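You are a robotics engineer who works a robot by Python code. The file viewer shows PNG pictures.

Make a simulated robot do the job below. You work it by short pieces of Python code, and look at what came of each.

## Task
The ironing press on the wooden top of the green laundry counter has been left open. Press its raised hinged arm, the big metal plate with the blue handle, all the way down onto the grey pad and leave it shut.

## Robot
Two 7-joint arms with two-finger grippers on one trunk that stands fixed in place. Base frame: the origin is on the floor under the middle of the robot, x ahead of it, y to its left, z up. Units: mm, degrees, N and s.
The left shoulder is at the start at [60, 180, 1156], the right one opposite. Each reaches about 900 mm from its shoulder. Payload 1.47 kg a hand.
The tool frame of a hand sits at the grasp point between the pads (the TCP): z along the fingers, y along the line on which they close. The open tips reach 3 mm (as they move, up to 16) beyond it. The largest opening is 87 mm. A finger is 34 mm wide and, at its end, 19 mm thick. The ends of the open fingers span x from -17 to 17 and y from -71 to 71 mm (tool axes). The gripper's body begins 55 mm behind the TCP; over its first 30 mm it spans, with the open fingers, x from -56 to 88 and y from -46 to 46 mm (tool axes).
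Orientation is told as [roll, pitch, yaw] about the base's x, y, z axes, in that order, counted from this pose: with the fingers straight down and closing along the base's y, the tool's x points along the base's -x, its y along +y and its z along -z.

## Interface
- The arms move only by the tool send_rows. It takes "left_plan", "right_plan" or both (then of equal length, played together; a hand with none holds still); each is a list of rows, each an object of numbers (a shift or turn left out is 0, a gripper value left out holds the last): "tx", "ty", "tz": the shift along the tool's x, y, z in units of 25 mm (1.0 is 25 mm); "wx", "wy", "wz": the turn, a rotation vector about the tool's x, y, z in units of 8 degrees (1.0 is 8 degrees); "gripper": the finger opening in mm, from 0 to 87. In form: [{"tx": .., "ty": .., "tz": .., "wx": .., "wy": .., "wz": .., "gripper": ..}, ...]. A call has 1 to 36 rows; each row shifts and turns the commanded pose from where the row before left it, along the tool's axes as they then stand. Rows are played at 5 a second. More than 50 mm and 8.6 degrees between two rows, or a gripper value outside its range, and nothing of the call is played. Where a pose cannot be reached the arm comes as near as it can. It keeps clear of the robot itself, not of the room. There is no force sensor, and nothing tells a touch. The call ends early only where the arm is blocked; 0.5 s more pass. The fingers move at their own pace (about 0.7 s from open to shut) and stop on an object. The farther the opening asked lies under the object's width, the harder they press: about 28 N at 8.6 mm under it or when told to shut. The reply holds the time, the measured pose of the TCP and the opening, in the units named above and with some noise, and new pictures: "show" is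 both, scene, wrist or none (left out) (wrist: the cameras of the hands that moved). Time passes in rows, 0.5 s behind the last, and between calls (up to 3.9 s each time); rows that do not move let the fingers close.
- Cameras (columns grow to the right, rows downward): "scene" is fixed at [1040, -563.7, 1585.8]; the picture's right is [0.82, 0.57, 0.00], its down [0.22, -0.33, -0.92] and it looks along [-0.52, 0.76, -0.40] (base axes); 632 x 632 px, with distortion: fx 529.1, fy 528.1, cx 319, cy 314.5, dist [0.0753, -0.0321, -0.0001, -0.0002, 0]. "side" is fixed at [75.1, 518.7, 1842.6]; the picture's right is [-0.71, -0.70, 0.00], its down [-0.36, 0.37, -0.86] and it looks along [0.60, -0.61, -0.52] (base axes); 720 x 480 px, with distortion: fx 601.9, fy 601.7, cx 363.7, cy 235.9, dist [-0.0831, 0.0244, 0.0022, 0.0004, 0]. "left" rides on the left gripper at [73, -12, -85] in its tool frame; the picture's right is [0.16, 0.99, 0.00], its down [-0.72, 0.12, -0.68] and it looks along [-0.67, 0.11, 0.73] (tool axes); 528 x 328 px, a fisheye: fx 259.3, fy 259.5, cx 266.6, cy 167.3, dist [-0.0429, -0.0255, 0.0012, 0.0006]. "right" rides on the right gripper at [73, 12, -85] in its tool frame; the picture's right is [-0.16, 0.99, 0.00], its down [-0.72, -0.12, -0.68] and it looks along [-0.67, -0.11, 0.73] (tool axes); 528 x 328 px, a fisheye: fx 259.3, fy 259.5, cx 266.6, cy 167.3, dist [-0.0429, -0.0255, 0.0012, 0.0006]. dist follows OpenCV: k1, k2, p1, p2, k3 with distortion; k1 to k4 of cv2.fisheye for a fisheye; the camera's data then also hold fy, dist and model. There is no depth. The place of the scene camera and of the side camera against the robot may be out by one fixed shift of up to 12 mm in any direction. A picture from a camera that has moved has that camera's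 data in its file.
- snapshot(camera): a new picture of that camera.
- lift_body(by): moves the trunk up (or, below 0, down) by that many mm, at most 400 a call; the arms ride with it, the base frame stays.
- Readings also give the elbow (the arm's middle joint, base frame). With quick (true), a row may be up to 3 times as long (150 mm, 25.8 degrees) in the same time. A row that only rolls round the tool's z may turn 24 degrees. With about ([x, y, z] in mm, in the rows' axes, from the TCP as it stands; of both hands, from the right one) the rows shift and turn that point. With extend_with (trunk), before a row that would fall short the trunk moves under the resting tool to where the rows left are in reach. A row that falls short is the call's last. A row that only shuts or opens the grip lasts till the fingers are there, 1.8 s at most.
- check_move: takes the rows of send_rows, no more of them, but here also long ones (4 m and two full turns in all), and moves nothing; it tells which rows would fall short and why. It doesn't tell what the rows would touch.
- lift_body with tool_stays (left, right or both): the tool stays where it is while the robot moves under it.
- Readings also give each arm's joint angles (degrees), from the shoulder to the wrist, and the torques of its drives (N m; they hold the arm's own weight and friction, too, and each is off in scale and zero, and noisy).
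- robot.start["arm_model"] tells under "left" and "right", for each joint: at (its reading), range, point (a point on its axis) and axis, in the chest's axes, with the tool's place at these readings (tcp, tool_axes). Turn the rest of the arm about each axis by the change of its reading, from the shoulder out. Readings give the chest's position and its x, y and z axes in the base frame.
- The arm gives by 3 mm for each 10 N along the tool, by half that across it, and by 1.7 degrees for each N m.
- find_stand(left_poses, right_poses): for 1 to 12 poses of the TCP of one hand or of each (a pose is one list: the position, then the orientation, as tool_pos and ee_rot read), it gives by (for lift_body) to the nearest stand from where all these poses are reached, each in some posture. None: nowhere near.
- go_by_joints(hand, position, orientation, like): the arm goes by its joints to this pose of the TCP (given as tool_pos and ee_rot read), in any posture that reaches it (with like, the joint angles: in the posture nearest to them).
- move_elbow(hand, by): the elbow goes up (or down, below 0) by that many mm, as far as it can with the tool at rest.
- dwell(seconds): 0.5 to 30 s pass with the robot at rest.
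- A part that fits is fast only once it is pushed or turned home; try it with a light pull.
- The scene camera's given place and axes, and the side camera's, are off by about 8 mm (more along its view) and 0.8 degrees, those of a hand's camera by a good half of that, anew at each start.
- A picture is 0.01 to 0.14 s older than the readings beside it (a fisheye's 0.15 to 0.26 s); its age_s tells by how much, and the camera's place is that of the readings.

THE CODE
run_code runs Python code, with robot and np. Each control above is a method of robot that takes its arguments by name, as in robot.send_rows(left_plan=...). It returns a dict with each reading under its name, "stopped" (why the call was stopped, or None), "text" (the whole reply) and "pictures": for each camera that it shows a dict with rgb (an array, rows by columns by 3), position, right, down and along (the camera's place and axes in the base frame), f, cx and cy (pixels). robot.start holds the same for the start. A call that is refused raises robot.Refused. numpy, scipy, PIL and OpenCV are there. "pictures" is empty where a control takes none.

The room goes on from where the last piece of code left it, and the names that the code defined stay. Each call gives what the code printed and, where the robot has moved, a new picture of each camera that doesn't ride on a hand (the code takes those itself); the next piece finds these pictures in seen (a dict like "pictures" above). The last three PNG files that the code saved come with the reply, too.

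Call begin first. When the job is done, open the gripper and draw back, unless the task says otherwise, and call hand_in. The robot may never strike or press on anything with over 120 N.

Request:
begin()

```text
The code runs in /workdir/runs/start0.
time: 0.0
left_tool_pos: [400.5, 236.6, 1460.9]
left_ee_rot: [0.1, -0.1, 0.0]
left_opening: 86.8
left_joint angles: [-8.5, 1.3, 10.9, 73.7, -20.5, 110.7, 13.1]
left_joint torques: [-3.15, -7.46, 3.41, -7.23, -0.2, -0.08, -0.05]
left_elbow: [104.0, 289.1, 1499.8]
right_tool_pos: [360.7, -157.4, 1481.8]
right_ee_rot: [0.0, 0.0, 0.0]
right_opening: 87.1
right_joint angles: [-15.2, 0.9, 18.8, 75.3, -18.5, 114.1, 27.9]
right_joint torques: [-2.46, -6.27, 2.71, -6.84, 0.05, -0.05, 0.07]
right_elbow: [97.6, -284.1, 1506.0]
trunk travel left (down, up): [-155.0, 75.0]
chest position: [30.7, 0.5, 1154.3]
chest axes: [[1.0, 0.0, 0.0], [0.0, 1.0, 0.0], [0.0, 0.0, 1.0]]
at 0 s; pictures: scene, side
```

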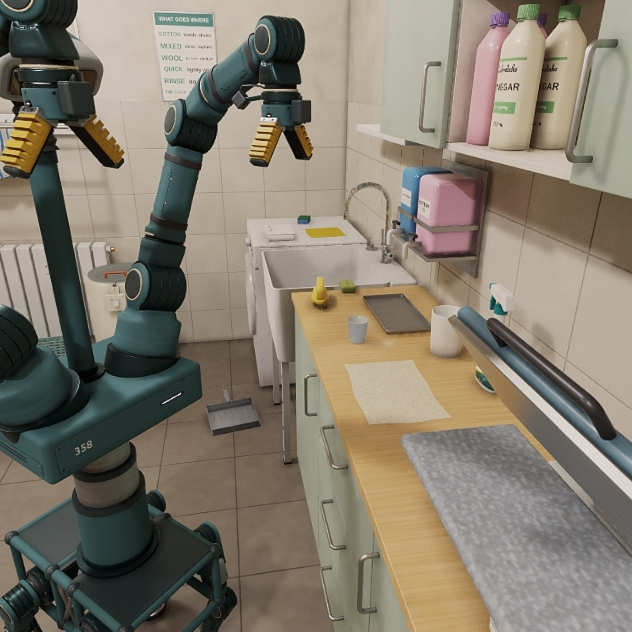

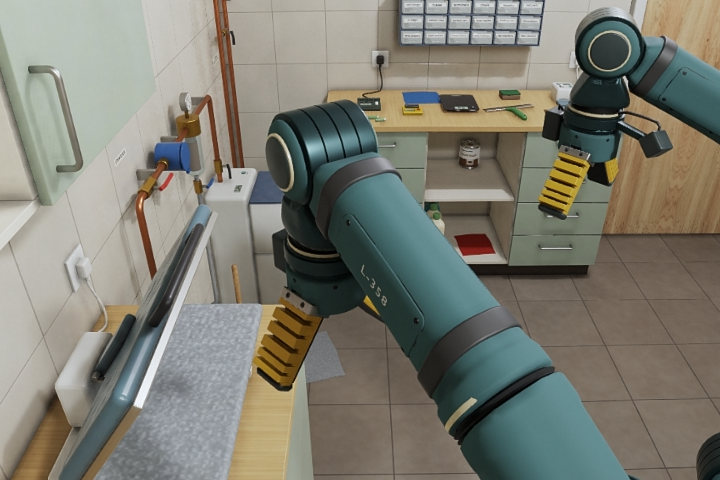

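```python
from PIL import Image
import json
print({k:(v if k!='pictures' else list(v)) for k,v in robot.start.items()})
P={}
for c in ['scene','side','left','right']:
    r=robot.snapshot(camera=c)
    p=r['pictures'][c]; P[c]=p
    print(c,{k:v for k,v in p.items() if k!='rgb'})
    Image.fromarray(p['rgb']).resize((p['rgb'].shape[1]*2,p['rgb'].shape[0]*2),Image.LANCZOS).save(c+'.png')
```

```text
{'stopped': None, 'text': 'time: 0.0\nleft_tool_pos: [400.5, 236.6, 1460.9]\nleft_ee_rot: [0.1, -0.1, 0.0]\nleft_opening: 86.8\nleft_joint angles: [-8.5, 1.3, 10.9, 73.7, -20.5, 110.7, 13.1]\nleft_joint torques: [-3.15, -7.46, 3.41, -7.23, -0.2, -0.08, -0.05]\nleft_elbow: [104.0, 289.1, 1499.8]\nright_tool_pos: [360.7, -157.4, 1481.8]\nright_ee_rot: [0.0, 0.0, 0.0]\nright_opening: 87.1\nright_joint angles: [-15.2, 0.9, 18.8, 75.3, -18.5, 114.1, 27.9]\nright_joint torques: [-2.46, -6.27, 2.71, -6.84, 0.05, -0.05, 0.07]\nright_elbow: [97.6, -284.1, 1506.0]\ntrunk travel left (down, up): [-155.0, 75.0]\nchest position: [30.7, 0.5, 1154.3]\nchest axes: [[1.0, 0.0, 0.0], [0.0, 1.0, 0.0], [0.0, 0.0, 1.0]]', 'time': 0.0, 'left_tool_pos': [400.5, 236.6, 1460.9], 'left_ee_rot': [0.1, -0.1, 0.0], 'left_opening': 86.8, 'left_joint angles': [-8.5, 1.3, 10.9, 73.7, -20.5, 110.7, 13.1], 'left_joint torques': [-3.15, -7.46, 3.41, -7.23, -0.2, -0.08, -0.05], 'left_elbow': [104.0, 289.1, 1499.8], 'right_tool_pos': [360.7, -157.4, 1481.8], 'right_ee_rot': [0.0, 0.0, 0.0], 'right_opening': 87.1, 'right_joint angles': [-15.2, 0.9, 18.8, 75.3, -18.5, 114.1, 27.9], 'right_joint torques': [-2.46, -6.27, 2.71, -6.84, 0.05, -0.05, 0.07], 'right_elbow': [97.6, -284.1, 1506.0], 'trunk travel left (down, up)': [-155.0, 75.0], 'chest position': [30.7, 0.5, 1154.3], 'chest axes': [[1.0, 0.0, 0.0], [0.0, 1.0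, 0.0], [0.0, 0.0, 1.0]], 'pictures': ['scene', 'right', 'left', 'side'], 'arm_model': {'left': {'at': [-8.5, 1.28, 10.89, 73.74, -20.48, 110.66, 13.07], 'range': [[-129.0, 129.0], [-84.0, 118.0], [-147.0, 147.0], [2.0, 147.0], [-164.0, 164.0], [-115.0, 115.0], [-172.0, 172.0]], 'point': [[30.0, 122.9, -155.6], [30.0, 179.7, 0.0], [32.4, 216.8, 102.7], [73.5, 291.4, 345.8], [162.4, 284.2, 416.6], [370.6, 235.9, 497.2], [370.6, 235.9, 427.2]], 'axis': [[0.0, 0.3429, 0.9394], [0.1479, 0.929, -0.3391], [-0.0222, -0.3397, -0.9403], [0.332, 0.8846, -0.3274], [-0.9115, 0.2115, -0.3528], [0.2261, 0.9741, 0.0], [0.0001, 0.0, 1.0]], 'slides': [False, False, False, False, False, False, False], 'tcp': [370.6, 235.9, 304.8], 'tool_axes': [[-1.0, -0.0001, 0.0001], [-0.0001, 1.0, 0.0], [-0.0001, 0.0, -1.0]]}, 'right': {'at': [-15.17, 0.95, 18.77, 75.34, -18.48, 114.14, 27.9], 'range': [[-129.0, 129.0], [-84.0, 118.0], [-147.0, 147.0], [2.0, 147.0], [-164.0, 164.0], [-115.0, 115.0], [-172.0, 172.0]], 'point': [[30.0, -122.9, -155.6], [30.0, -179.7, 0.0], [31.7, -216.7, 102.7], [66.9, -283.1, 349.1], [146.4, -254.6, 425.5], [330.6, -157.0, 519.0], [330.6, -157.0, 449.0]], 'axis': [[0.0, 0.3429, -0.9394], [-0.2617, 0.9066, 0.331], [0.016, -0.3388, 0.9407], [-0.5583, 0.7775, 0.2895], [0.8065, 0.4269, 0.409], [-0.4679, 0.8838, 0.0003], [-0.0001, 0.0002, -1.0]], 'slides': [False, False, False, False, False, False, False], 'tcp': [330.6, -157.0, 326.6], 'tool_axes': [[-1.0, 0.0, 0.0001], [0.0, 1.0, 0.0002], [-0.0001, 0.0002, -1.0]]}}}
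scene {'position': array([1040. , -563.7, 1585.8]), 'right': array([0.8243, 0.5661, 0.    ]), 'down': array([ 0.2241, -0.3263, -0.9183]), 'along': array([-0.5198,  0.757 , -0.3959]), 'f': 529.1, 'cx': 319.0, 'cy': 314.5, 'fy': 528.1, 'dist': array([ 0.0753, -0.0321, -0.0001, -0.0002,  0.    ]), 'model': 'radial', 'age_s': 0.106}
side {'position': array([  75.1,  518.7, 1842.6]), 'right': array([-0.7114, -0.7028,  0.    ]), 'down': array([-0.3637,  0.3682, -0.8557]), 'along': array([ 0.6013, -0.6087, -0.5175]), 'f': 601.9, 'cx': 363.7, 'cy': 235.9, 'fy': 601.7, 'dist': array([-0.0831,  0.0244,  0.0022,  0.0004,  0.    ]), 'model': 'radial', 'age_s': 0.084}
left {'position': array([ 327.1,  224.4, 1545.1]), 'right': array([-1.578e-01,  9.874e-01,  1.000e-04]), 'down': array([0.7231, 0.1155, 0.681 ]), 'along': array([ 0.6724,  0.1075, -0.7324]), 'f': 259.3, 'cx': 266.6, 'cy': 167.3, 'fy': 259.5, 'dist': array([-0.0429, -0.0255,  0.0012,  0.0006]), 'model': 'fisheye', 'age_s': 0.237}
right {'position': array([ 287.4, -144.8, 1565.9]), 'right': array([0.1582, 0.9874, 0.001 ]), 'down': array([ 0.7233, -0.1165,  0.6806]), 'along': array([ 0.6722, -0.107 , -0.7326]), 'f': 259.3, 'cx': 266.6, 'cy': 167.3, 'fy': 259.5, 'dist': array([-0.0429, -0.0255,  0.0012,  0.0006]), 'model': 'fisheye', 'age_s': 0.175}
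at 0 s; pictures: side.png, left.png, right.png
```

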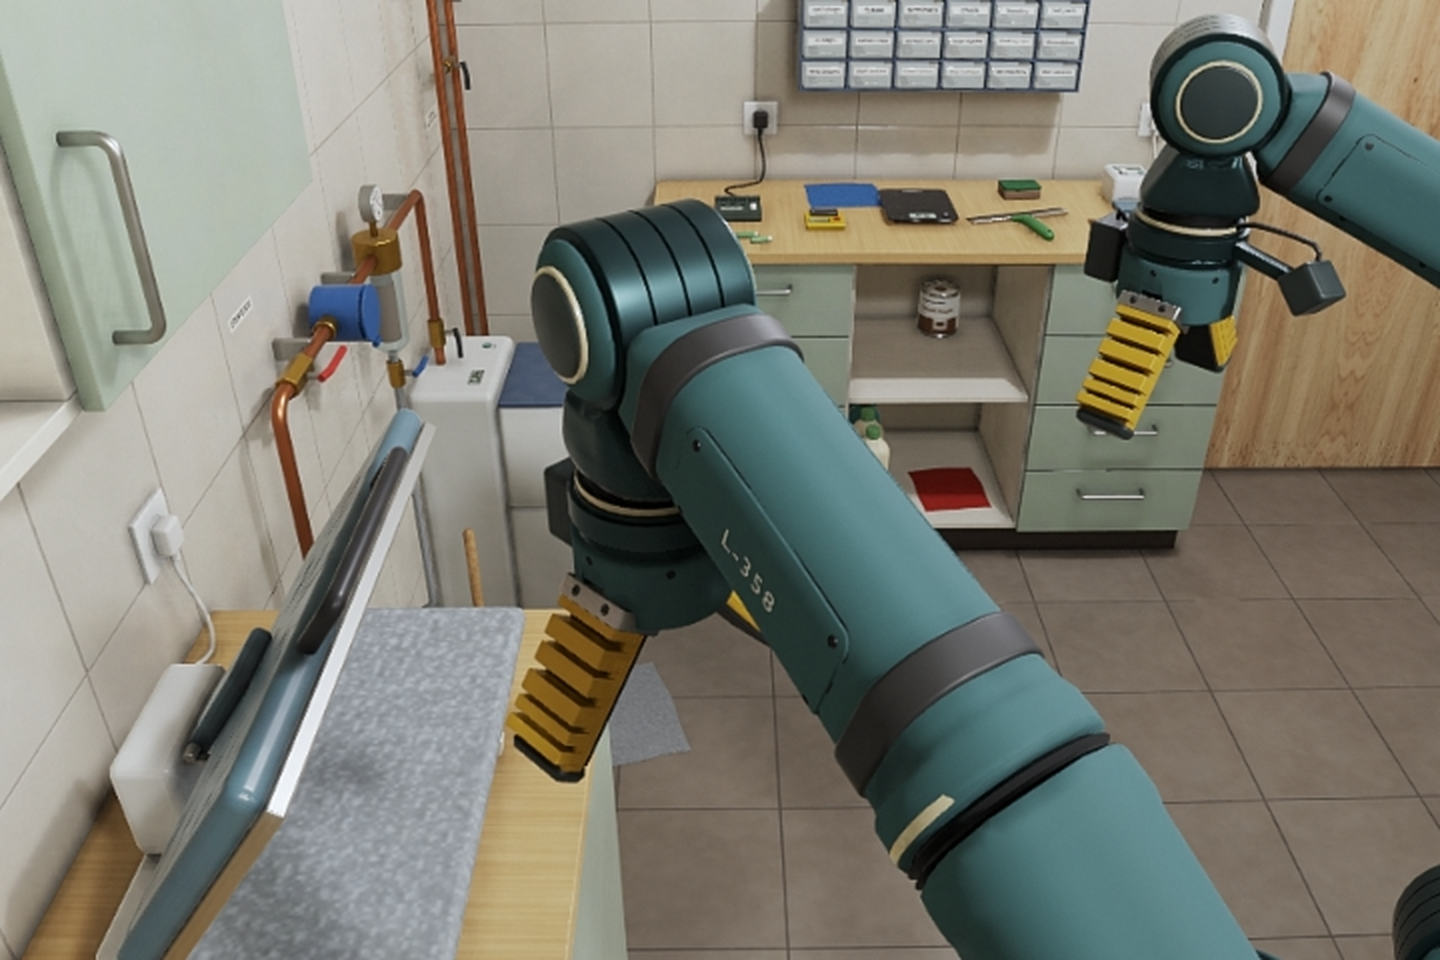

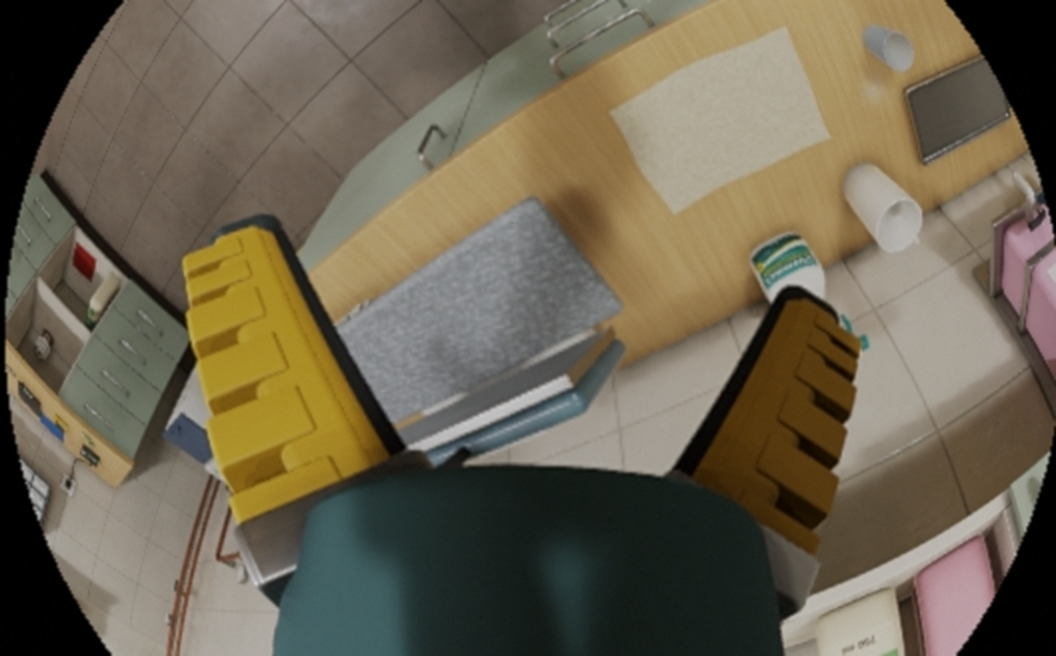

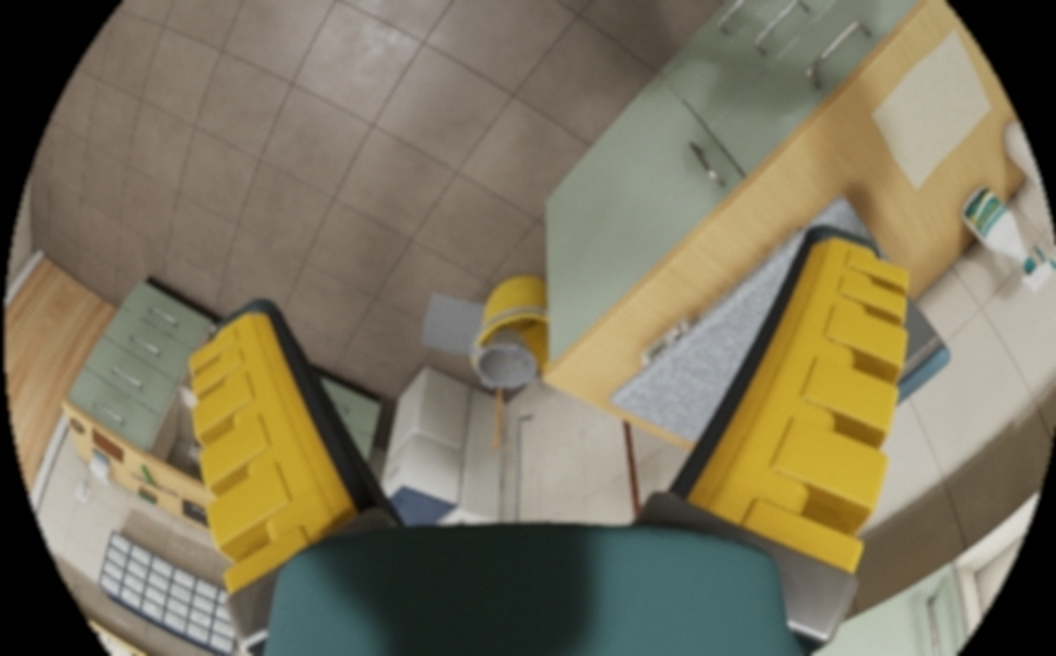

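View /workdir/runs/start0/scene.png

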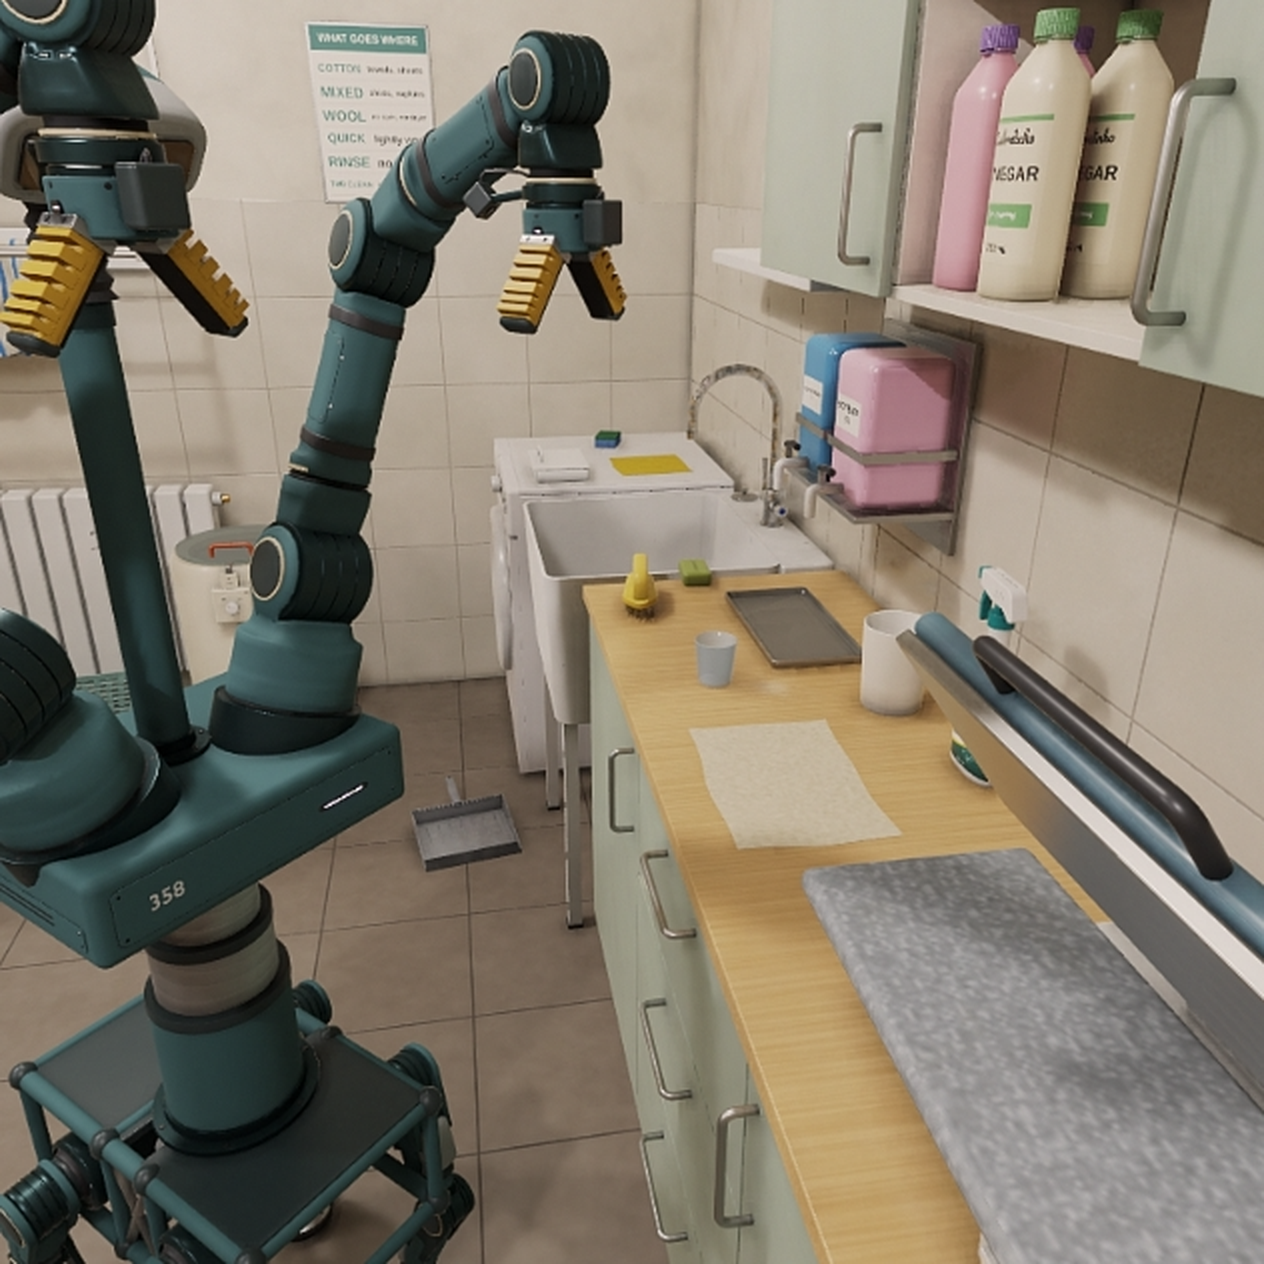

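```python
import cv2
np.set_printoptions(precision=1,suppress=True)
def K(p): return np.array([[p['f'],0,p['cx']],[0,p.get('fy',p['f']),p['cy']],[0,0,1.]])
def Rm(p): return np.array([p['right'],p['down'],p['along']],float)
def ray(p,u,v):
    pt=np.array([[[u,v]]],float)
    if p['model']=='fisheye': n=cv2.fisheye.undistortPoints(pt,K(p),np.array(p['dist'],float))[0,0]
    else: n=cv2.undistortPoints(pt,K(p),np.array(p['dist'],float))[0,0]
    d=Rm(p).T@np.array([n[0],n[1],1]); return np.array(p['position'],float),d/np.linalg.norm(d)
def proj(p,X):
    X=np.atleast_2d(np.array(X,float)); c=(X-p['position'])@Rm(p).T
    if p['model']=='fisheye':
        r=np.hypot(c[:,0],c[:,1]); th=np.arctan2(r,c[:,2]); k=p['dist']
        td=th*(1+k[0]*th**2+k[1]*th**4+k[2]*th**6+k[3]*th**8)
        return np.stack([p['f']*td*c[:,0]/r+p['cx'],p['fy']*td*c[:,1]/r+p['cy']],1)
    return cv2.projectPoints(c,np.zeros(3),np.zeros(3),K(p),np.array(p['dist'],float))[0][:,0]
def tri(obs):
    A=np.zeros((3,3));b=np.zeros(3);L=[]
    for p,u,v in obs:
        o,d=ray(p,u,v);M=np.eye(3)-np.outer(d,d);A+=M;b+=M@o;L.append((o,M))
    X=np.linalg.solve(A,b); return X,[round(float(np.linalg.norm(M@(X-o))),1) for o,M in L]
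def onz(p,u,v,z):
    o,d=ray(p,u,v); return o+d*(z-o[2])/d[2]
def t2(**k): return tri([(P[c],(u+.5)/2-.5,(v+.5)/2-.5) for c,(u,v) in k.items()])
print('pad FL',t2(scene=(805,873),left=(533,197),right=(843,196)))
print('pad BL',t2(scene=(1030,850),left=(622,308)))
print('pad FR',t2(side=(523,610),right=(612,400)))
print('plate top L',t2(scene=(900,636),left=(572,385),side=(278,815)))
print('handle foot L',t2(scene=(1003,688),side=(308,648)))
print('handle foot R',t2(scene=(1217,872),side=(395,460)))
print('paper',t2(scene=(690,729),left=(787,28),right=(955,30)),t2(scene=(738,847),left=(611,111),right=(874,116)),t2(scene=(901,835),left=(675,213),right=(918,187)))
def crop(p,box,s,name):
    im=Image.fromarray(p['rgb']).crop(box); im.resize((im.width*s,im.height*s),Image.BICUBIC).save(name)
crop(P['scene'],(392,270,632,632),4,'a.png')
crop(P['side'],(20,180,300,480),4,'b.png')
```

```text
pad FL (array([659.7, 284.2, 917.6]), [6.3, 11.3, 7.9])
pad BL (array([837.9, 455.5, 911.3]), [9.4, 9.4])
pad FR (array([1041.7, -117.5,  958.1]), [8.1, 8.1])
plate top L (array([ 725.2,  323.5, 1188.2]), [1.8, 6.6, 6.4])
handle foot L (array([ 852.4,  218.7, 1213.4]), [2.5, 2.5])
handle foot R (array([1026.8,   20.6, 1234.1]), [5.5, 5.5])
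paper (array([331.7, 594.6, 848.3]), [5.1, 8.9, 9.6]) (array([536.5, 372.9, 853.5]), [5.4, 10.7, 11.2]) (array([680.9, 516.8, 845.9]), [5.8, 11.3, 13.1])
at 0 s; pictures: a.png, b.png
```

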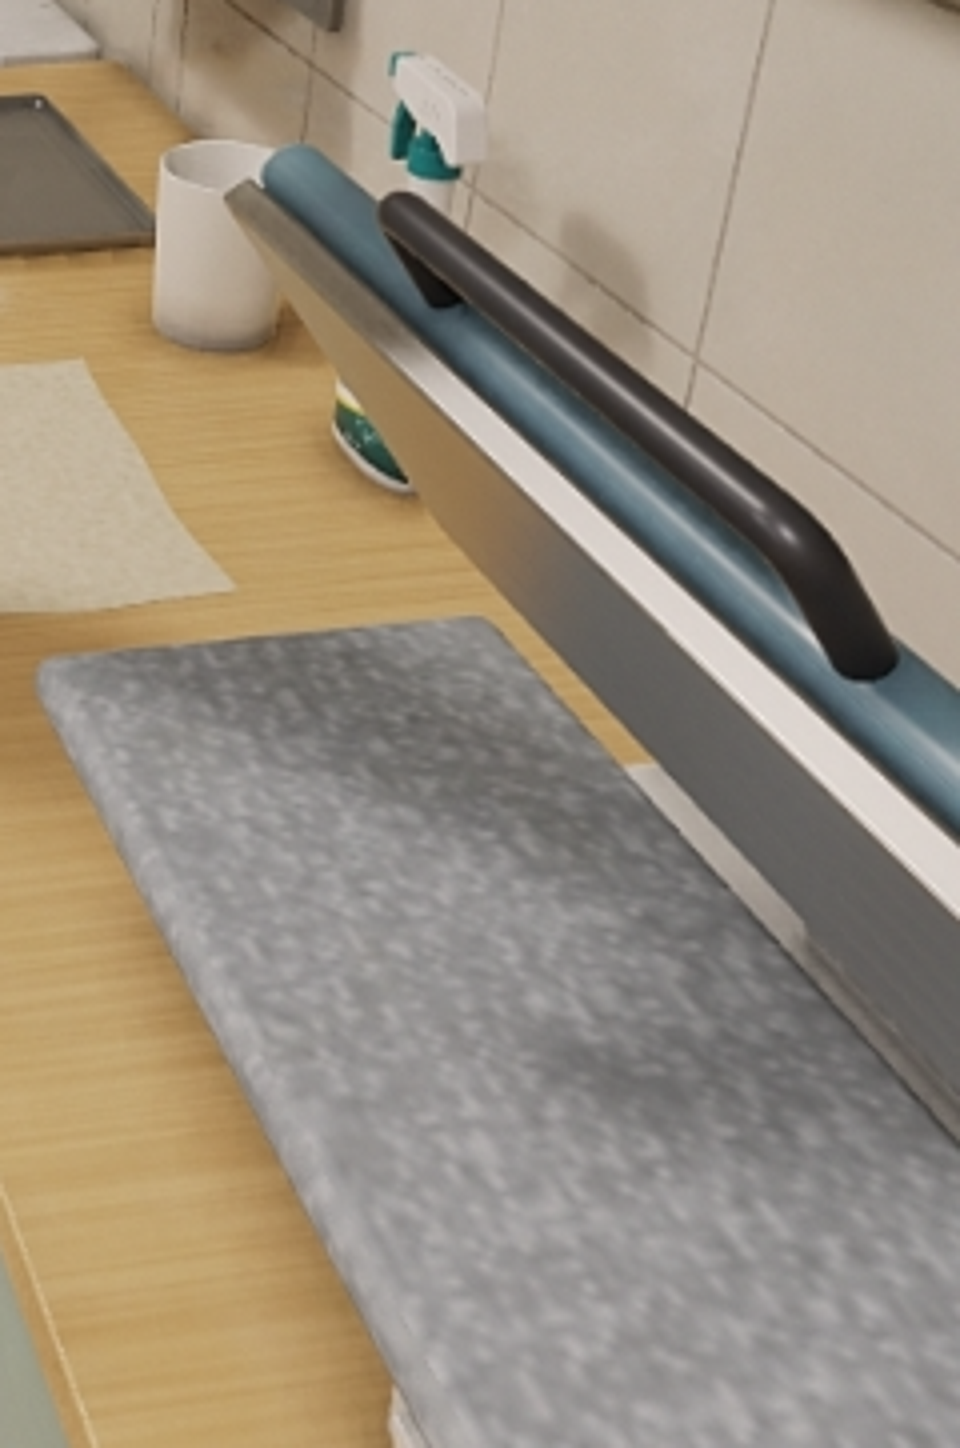

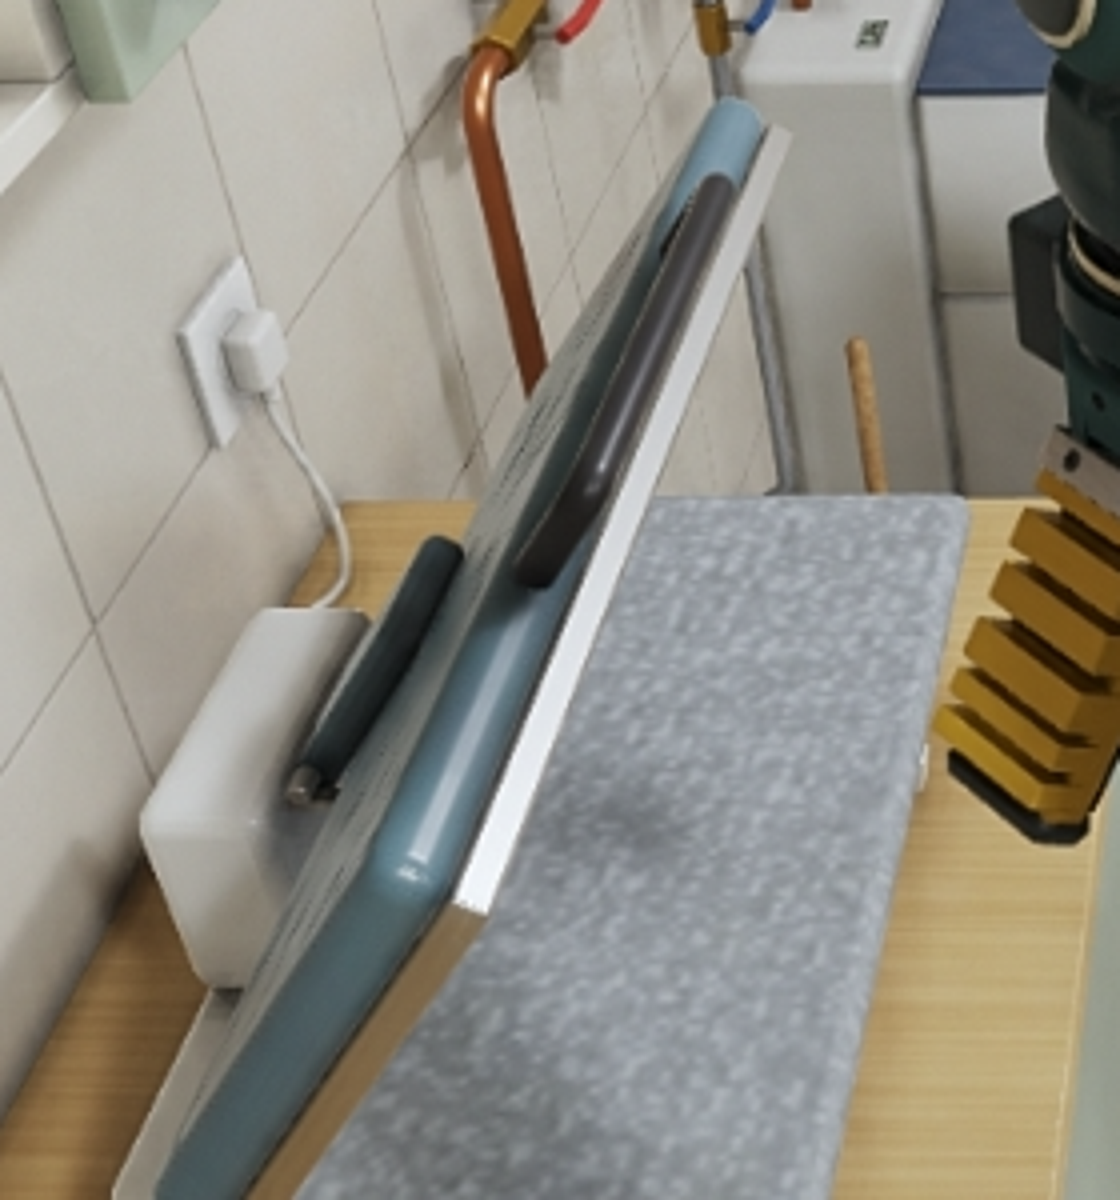

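```python
from scipy.spatial.transform import Rotation as Ro, Slerp
h=lambda c,u,v,z: onz(P[c],(u+.5)/2-.5,(v+.5)/2-.5,z)
a=h('scene',585,588,855);b=h('scene',830,1262,855);print(a,b,np.degrees(np.arctan2(*(b-a)[[1,0]])))
a=h('side',583,780,855);b=h('side',570,955,855);print(a,b,np.degrees(np.arctan2(*(b-a)[[1,0]])))
a=h('left',310,270,855);b=h('left',720,0,855);print(a,b,np.degrees(np.arctan2(*(a-b)[[1,0]])))
a=h('right',545,378,855);b=h('right',925,0,855);print(a,b,np.degrees(np.arctan2(*(a-b)[[1,0]])))
print('back',h('side',208,612,855),h('side',25,955,855),h('scene',838,572,855))
print('cab corner',t2(scene=(1142,358),side=(83,408)))
print('cab handle',t2(scene=(1183,319),side=(116,338)),t2(scene=(1232,87),side=(58,138)))
R0=np.diag([-1.,1,-1])
def rot(rpy): return Ro.from_euler('xyz',rpy,degrees=True).as_matrix()@R0
def rpy(R): return Ro.from_matrix(R@R0.T).as_euler('xyz',degrees=True)
last=robot.start
def pose(hand,r=None):
    r=r or last
    return np.array(r[hand+'_tool_pos'],float),rot(r[hand+'_ee_rot'])
def rows_for(p,R,wps,step=25,astep=6):
    rows=[]
    for (p1,R1) in wps:
        p1=np.array(p1,float)
        rv=Ro.from_matrix(R.T@R1).as_rotvec()
        n=max(1,int(np.ceil(max(np.linalg.norm(p1-p)/step,np.degrees(np.linalg.norm(rv))/astep))))
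        dp=(p1-p)/n
        for i in range(n):
            t=R.T@dp/25; w=np.degrees(rv)/n/8
            rows.append(dict(tx=float(t[0]),ty=float(t[1]),tz=float(t[2]),wx=float(w[0]),wy=float(w[1]),wz=float(w[2])))
            R=R@Ro.from_rotvec(rv/n).as_matrix()
        p=p1
    return rows
def brief(r,hand='left'):
    print(r['stopped'],r['time'],r[hand+'_tool_pos'],r[hand+'_ee_rot'],r[hand+'_opening'],'q',r[hand+'_joint angles'],'tq',r[hand+'_joint torques'],'elb',r[hand+'_elbow'],r['chest position'])
p,R=pose('left')
rows=rows_for(p,R,[([560,150,1400],rot([0,-35,20]))])
print(robot.check_move(left_plan=rows)['text'])
```

```text
[-118.2  941.7  855. ] [849.8 -42.  855. ] -45.45990705922711
[870.7 -55.9 855. ] [701.2 100.9 855. ] 137.21976340821138
[868.9 -85.5 855. ] [323.3 473.9 855. ] -45.71767439784075
[1060.8 -244.8  855. ] [293.8 512.7 855. ] -44.64413356904949
back [1466.6  108.2  855. ] [1072.8  484.9  855. ] [ 243.9 1297.1  855. ]
cab corner (array([ 889.2,  321.3, 1458.8]), [5.2, 5.2])
cab handle (array([ 915.8,  280.9, 1491. ]), [3.4, 3.4]) (array([ 914.7,  284.6, 1633.2]), [5.1, 5.1])
every row is in reach
at 0 s; pictures: scene, side
```

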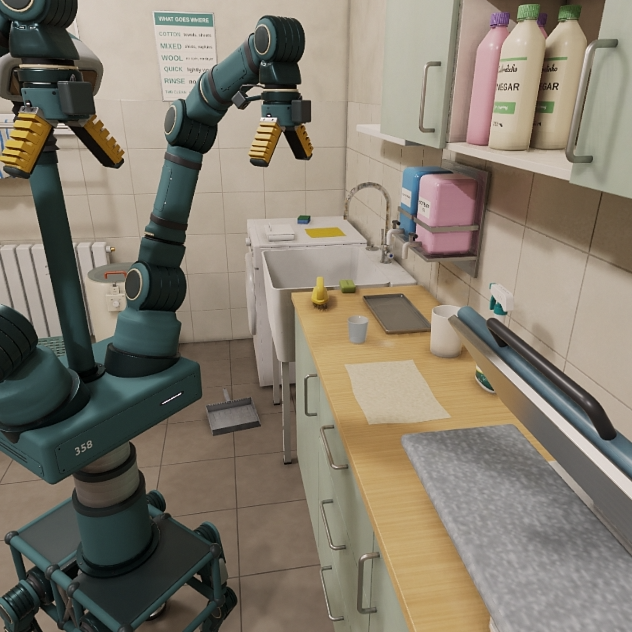

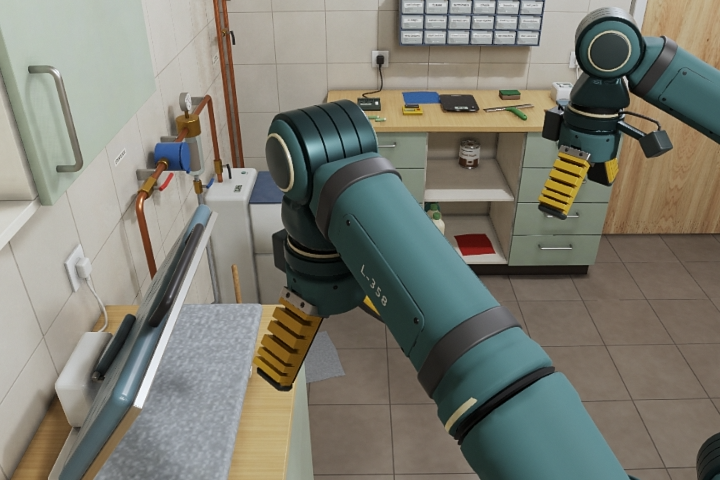

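```python
def go(wps,hand='left',step=25,astep=6,show='wrist',grip=None,fresh=True,**kw):
    global last,cmd
    p,R=pose(hand) if fresh else cmd
    rows=rows_for(p,R,wps,step,astep)
    if grip is not None: rows[0]['gripper']=grip
    for i in range(0,len(rows),36):
        a={hand+'_plan':rows[i:i+36]}
        if show and i+36>=len(rows): a['show']=show
        last=robot.send_rows(**a,**kw)
        brief(last,hand)
        if last['stopped']: print(last['text']); break
    cmd=(np.array(wps[-1][0],float),wps[-1][1])
    return last
def snap(c,name=None,s=2):
    global last
    r=robot.snapshot(camera=c);p=r['pictures'][c]
    if name: Image.fromarray(p['rgb']).resize((p['rgb'].shape[1]*s,p['rgb'].shape[0]*s),Image.BICUBIC).save(name)
    return p
go([([560,150,1400],rot([0,-35,20]))],show=None)
last=robot.dwell(seconds=0.5)
L1=snap('left','l1.png',3)
```

```text
None 2.9 [562.3, 150.9, 1399.6] [-0.4, -35.0, 20.2] 86.8 q [-16.2, 11.3, 12.7, 84.3, -47.0, 71.6, 52.7] tq [-4.47, -11.11, 4.09, -8.23, -0.7, -0.57, -0.09] elb [161.4, 264.1, 1499.5] [30.9, 0.4, 1154.3]
at 3 s; pictures: scene, side, l1.png
```

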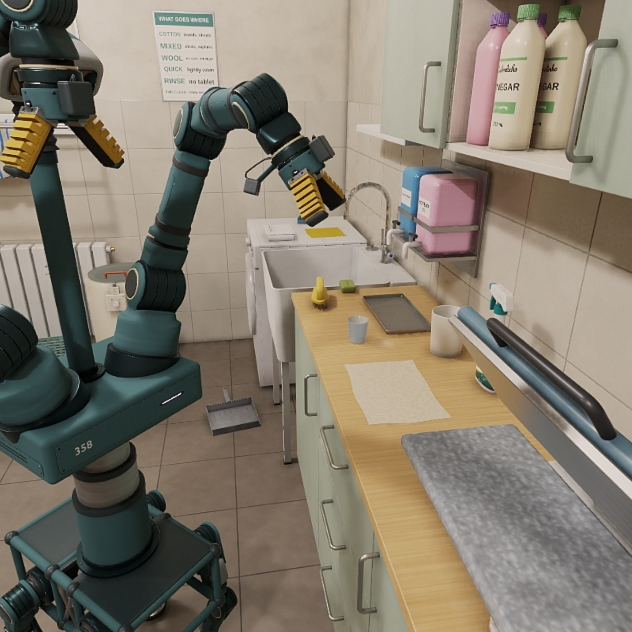

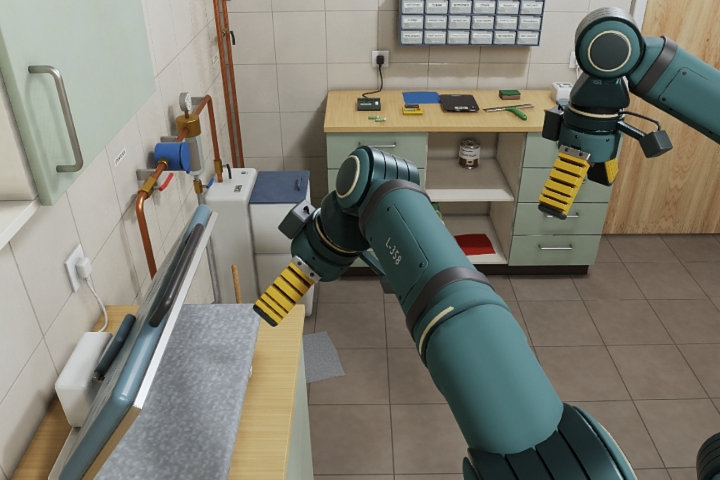

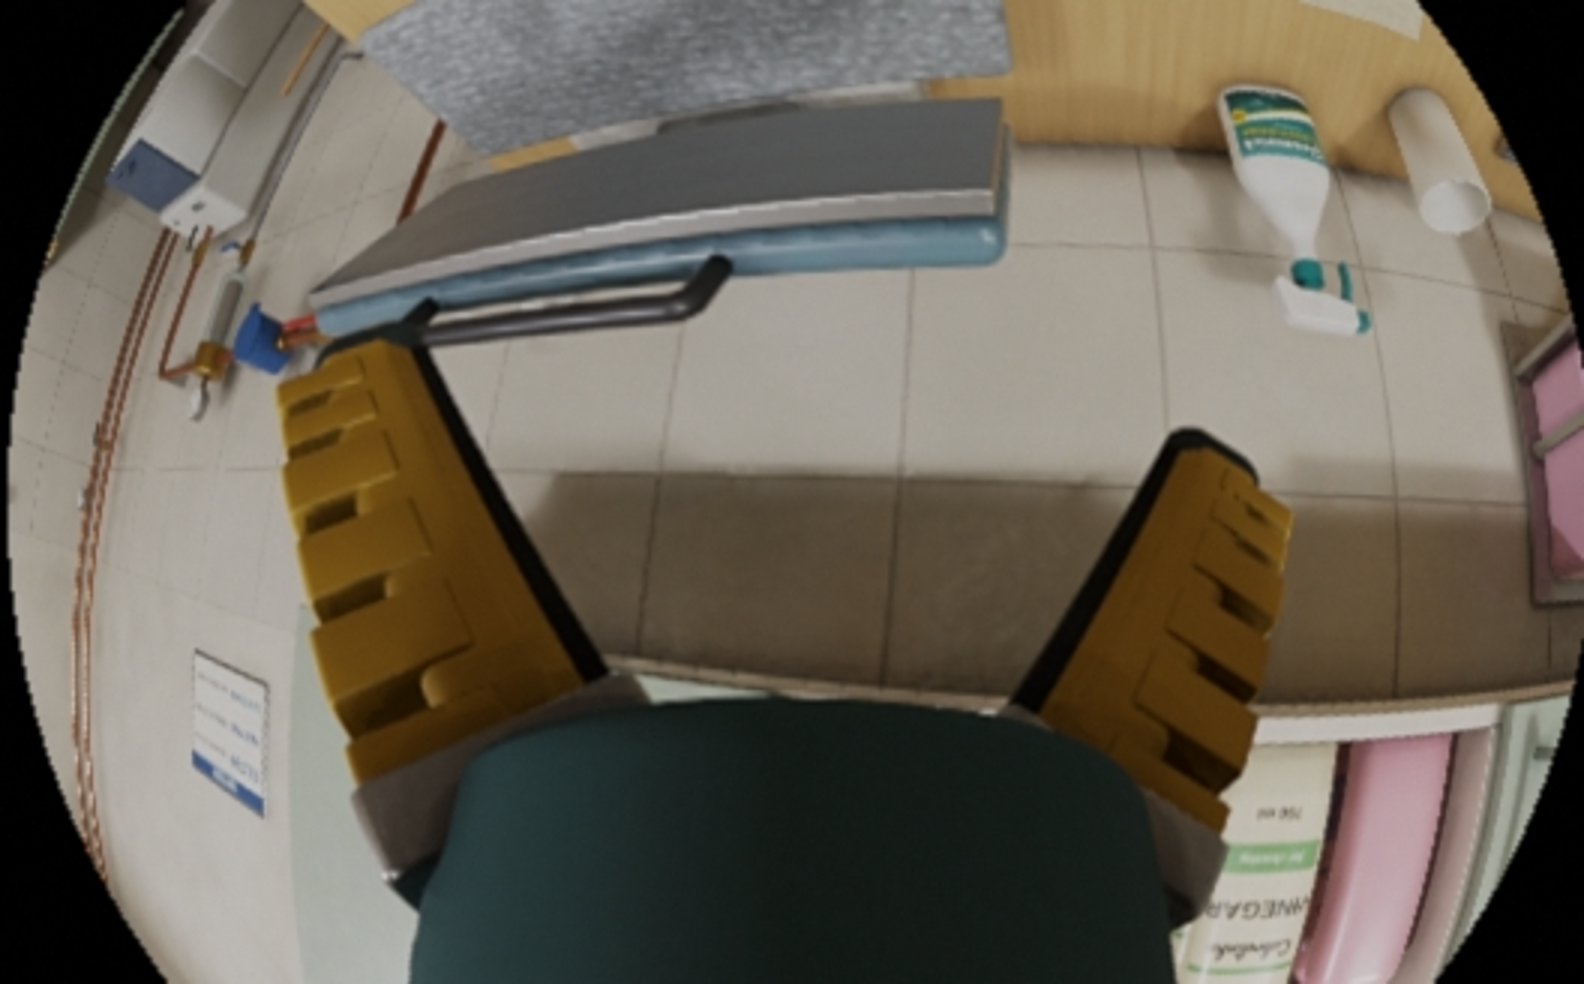

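```python
S=np.sqrt(.5)
def W(u,v,z): return np.array([(u+v)*S,(v-u)*S,z])
def C(X): return np.array([(X[0]-X[1])*S,(X[0]+X[1])*S,X[2]])
p,R=pose('left')
wp=[(W(90,740,1300),rot([0,-20,-30]))]
print(robot.check_move(left_plan=rows_for(p,R,wp))['text'])
print(C(tri([(P['scene'],499,290),(L1,1320/3,305/3)])[0]))
```

```text
every row is in reach
[  -8.4 1002.1 1107.4]
at 3 s; pictures: scene, side
```

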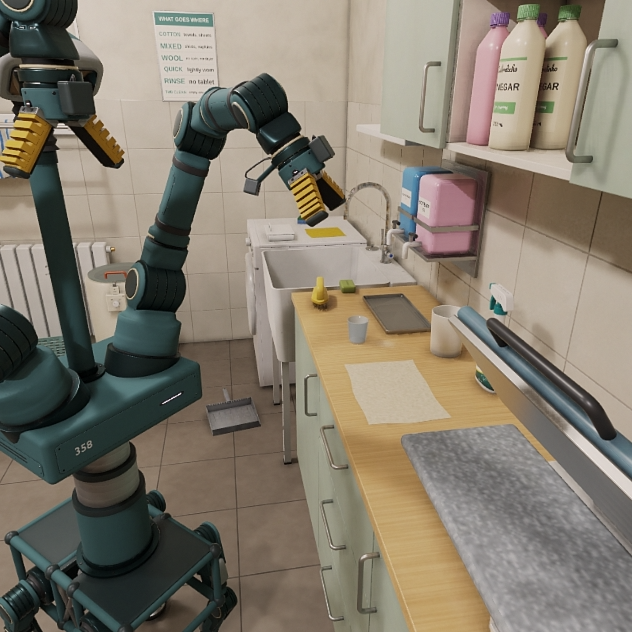

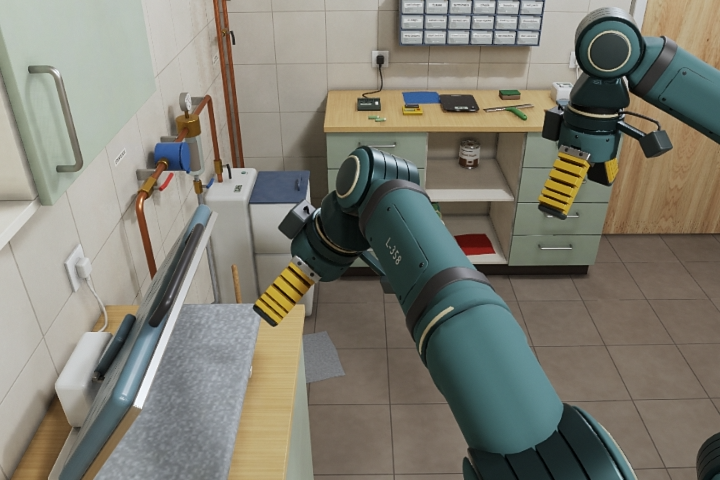

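```python
go([(W(90,700,1270),rot([0,-20,-25]))],show=None)
last=robot.dwell(seconds=0.5)
L2=snap('left','l2.png',3)
```

```text
None 6.5 [558.1, 429.7, 1270.9] [0.3, -20.0, -24.9] 86.8 q [20.6, 15.0, 0.9, 75.9, -4.8, 68.1, -47.0] tq [-5.62, -15.98, 3.86, -8.44, 0.02, -0.5, -0.03] elb [182.9, 342.0, 1459.5] [30.5, 0.2, 1154.3]
at 7 s; pictures: scene, side, l2.png
```

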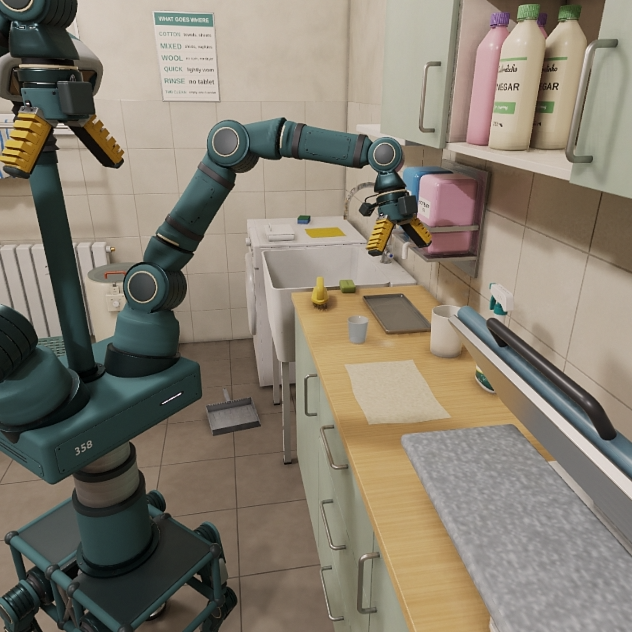

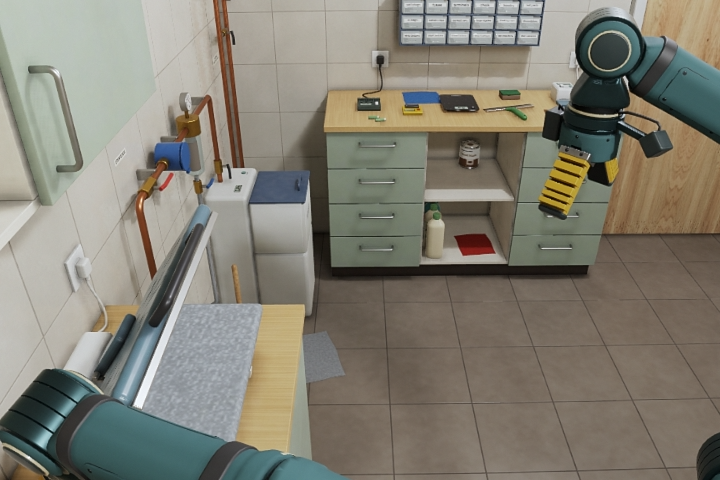

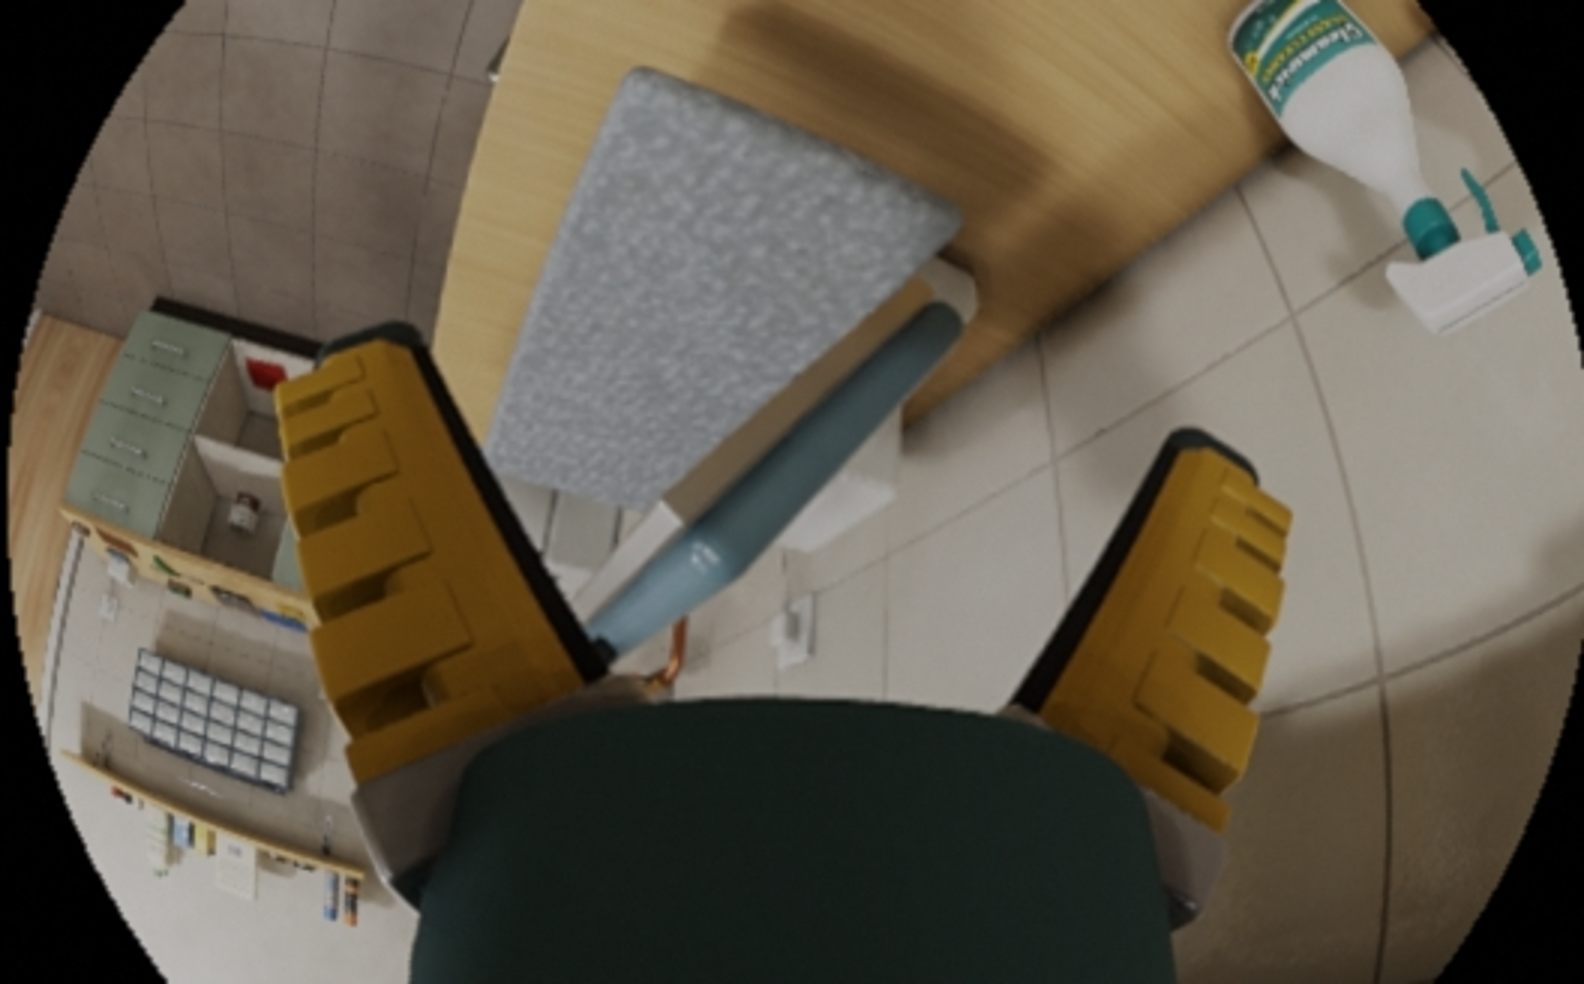

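```python
def o(p,u,v,s): return (p,(u+.5)/s-.5,(v+.5)/s-.5)
def oa(u,v): return (P['scene'],392+(u+.5)/4-.5,270+(v+.5)/4-.5)
def ob(u,v): return (P['side'],20+(u+.5)/4-.5,180+(v+.5)/4-.5)
def T(n,*obs):
    X,e=tri(obs);print(n,C(X),e);return C(X)
def onu(ob_,u):
    o_,d=ray(*ob_);o_=C(o_);d=C(d);return o_+d*(u-o_[0])/d[0]
T('plate top L under',o(L1,993,188,3),o(L2,664,500,3),o(P['left'],569,375,2))
T('plate top L under all',o(L1,993,188,3),o(L2,664,500,3),oa(224,198),ob(490,912))
T('plate top L under fix',oa(224,198),ob(490,912))
T('plate top L upper',o(L1,994,214,3),o(L2,685,526,3))
T('plate bot L under',o(L1,1001,99,3),o(L2,920,277,3),o(P['left'],609,328,2))
T('plate top R under',o(L1,309,293,3),ob(793,132))
T('pad BL',o(L1,1011,72,3),o(L2,962,215,3))
T('pad BL',o(L1,1011,72,3),o(L2,962,215,3),oa(490,618))
T('pad FL',o(L2,633,68,3),o(P['left'],533,197,2),oa(42,665))
T('pad FR',o(L1,360,42,3),ob(968,500))
T('pad BR',o(L1,482,156,3),o(L2,650,508,3))
T('foot L',o(L1,719,265,3),oa(447,295),ob(535,575))
T('foot R',o(L1,428,305,3),oa(865,660))
T('bend L',o(L1,682,306,3),oa(400,213),ob(598,468))
T('bend R',oa(785,525),ob(715,190))
for u in (400,450,480,500,520): print(u,'pin',onu(ob(303,786),u),'housing',onu(ob(145,822),u),onu(ob(265,822),u),onu(ob(205,988),u))
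T('housing',ob(145,822),o(L2,893,490,3))
```

```text
plate top L under [ 278.4  733.7 1181.5] [1.8, 2.9, 3.7]
plate top L under all [ 285.2  736.1 1184.3] [6.4, 2.9, 2.7, 7.4]
plate top L under fix [ 291.6  736.1 1188.1] [0.3, 0.3]
plate top L upper [ 281.2  745.5 1191.2] [1.0, 1.0]
plate bot L under [281.3 872.1 982.2] [1.2, 2.8, 3.7]
plate top R under [ 878.4  749.3 1171.2] [12.6, 12.6]
pad BL [270.6 908.  912.5] [0.9, 0.9]
pad BL [271.2 912.4 914.3] [3.6, 5.5, 9.0]
pad FL [268.2 663.9 915.6] [2.1, 7.1, 9.2]
pad FR [814.1 651.3 958.4] [11.4, 11.4]
pad BR [829.6 880.2 923.2] [9.6, 9.6]
foot L [ 445.4  759.4 1210.3] [6.9, 1.1, 6.2]
foot R [ 683.7  759.1 1205.9] [4.1, 4.1]
bend L [ 453.   729.8 1253.5] [10.7, 1.6, 10.8]
bend R [ 681.8  729.9 1259.4] [3.0, 3.0]
400 pin [ 400.   856.7 1143.8] housing [ 400.   930.  1122.2] [ 400.   878.1 1123. ] [ 400.   931.4 1021.1]
450 pin [ 450.   887.3 1094.8] housing [ 450.   965.8 1071.7] [ 450.   910.2 1072.6] [450.  967.3 963.5]
480 pin [ 480.   905.7 1065.4] housing [ 480.   987.2 1041.5] [ 480.   929.4 1042.3] [480.  988.8 929. ]
500 pin [ 500.   917.9 1045.8] housing [ 500.  1001.5 1021.3] [ 500.   942.3 1022.2] [ 500.  1003.1  906. ]
520 pin [ 520.   930.2 1026.2] housing [ 520.  1015.8 1001.1] [ 520.   955.1 1002. ] [ 520.  1017.4  882.9]
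housing [ 564.  1047.5  956.6] [0.2, 0.2]
at 7 s; pictures: none, as the robot has not moved
```

```python
p,R=pose('left')
wp=[(W(130,800,1190),rot([0,-35,-5])),(W(190,900,1170),rot([0,-35,0]))]
print(robot.check_move(left_plan=rows_for(p,R,wp))['text'])
for X,Rr in wp:
    for n,t in dict(cam=[73,-12,-85],f1=[0,71,0],f2=[0,-71,0],wrist=[0,0,-192]).items(): print(n,C(X+Rr@np.array(t)))
```

```text
every row is in reach
cam [  54.6  721.  1217.8]
f1 [  84.4  854.4 1190. ]
f2 [ 175.6  745.6 1190. ]
wrist [  45.6  729.2 1347.3]
cam [ 121.7  814.8 1197.8]
f1 [ 139.8  950.2 1170. ]
f2 [ 240.2  849.8 1170. ]
wrist [ 112.1  822.1 1327.3]
at 7 s; pictures: scene, side
```

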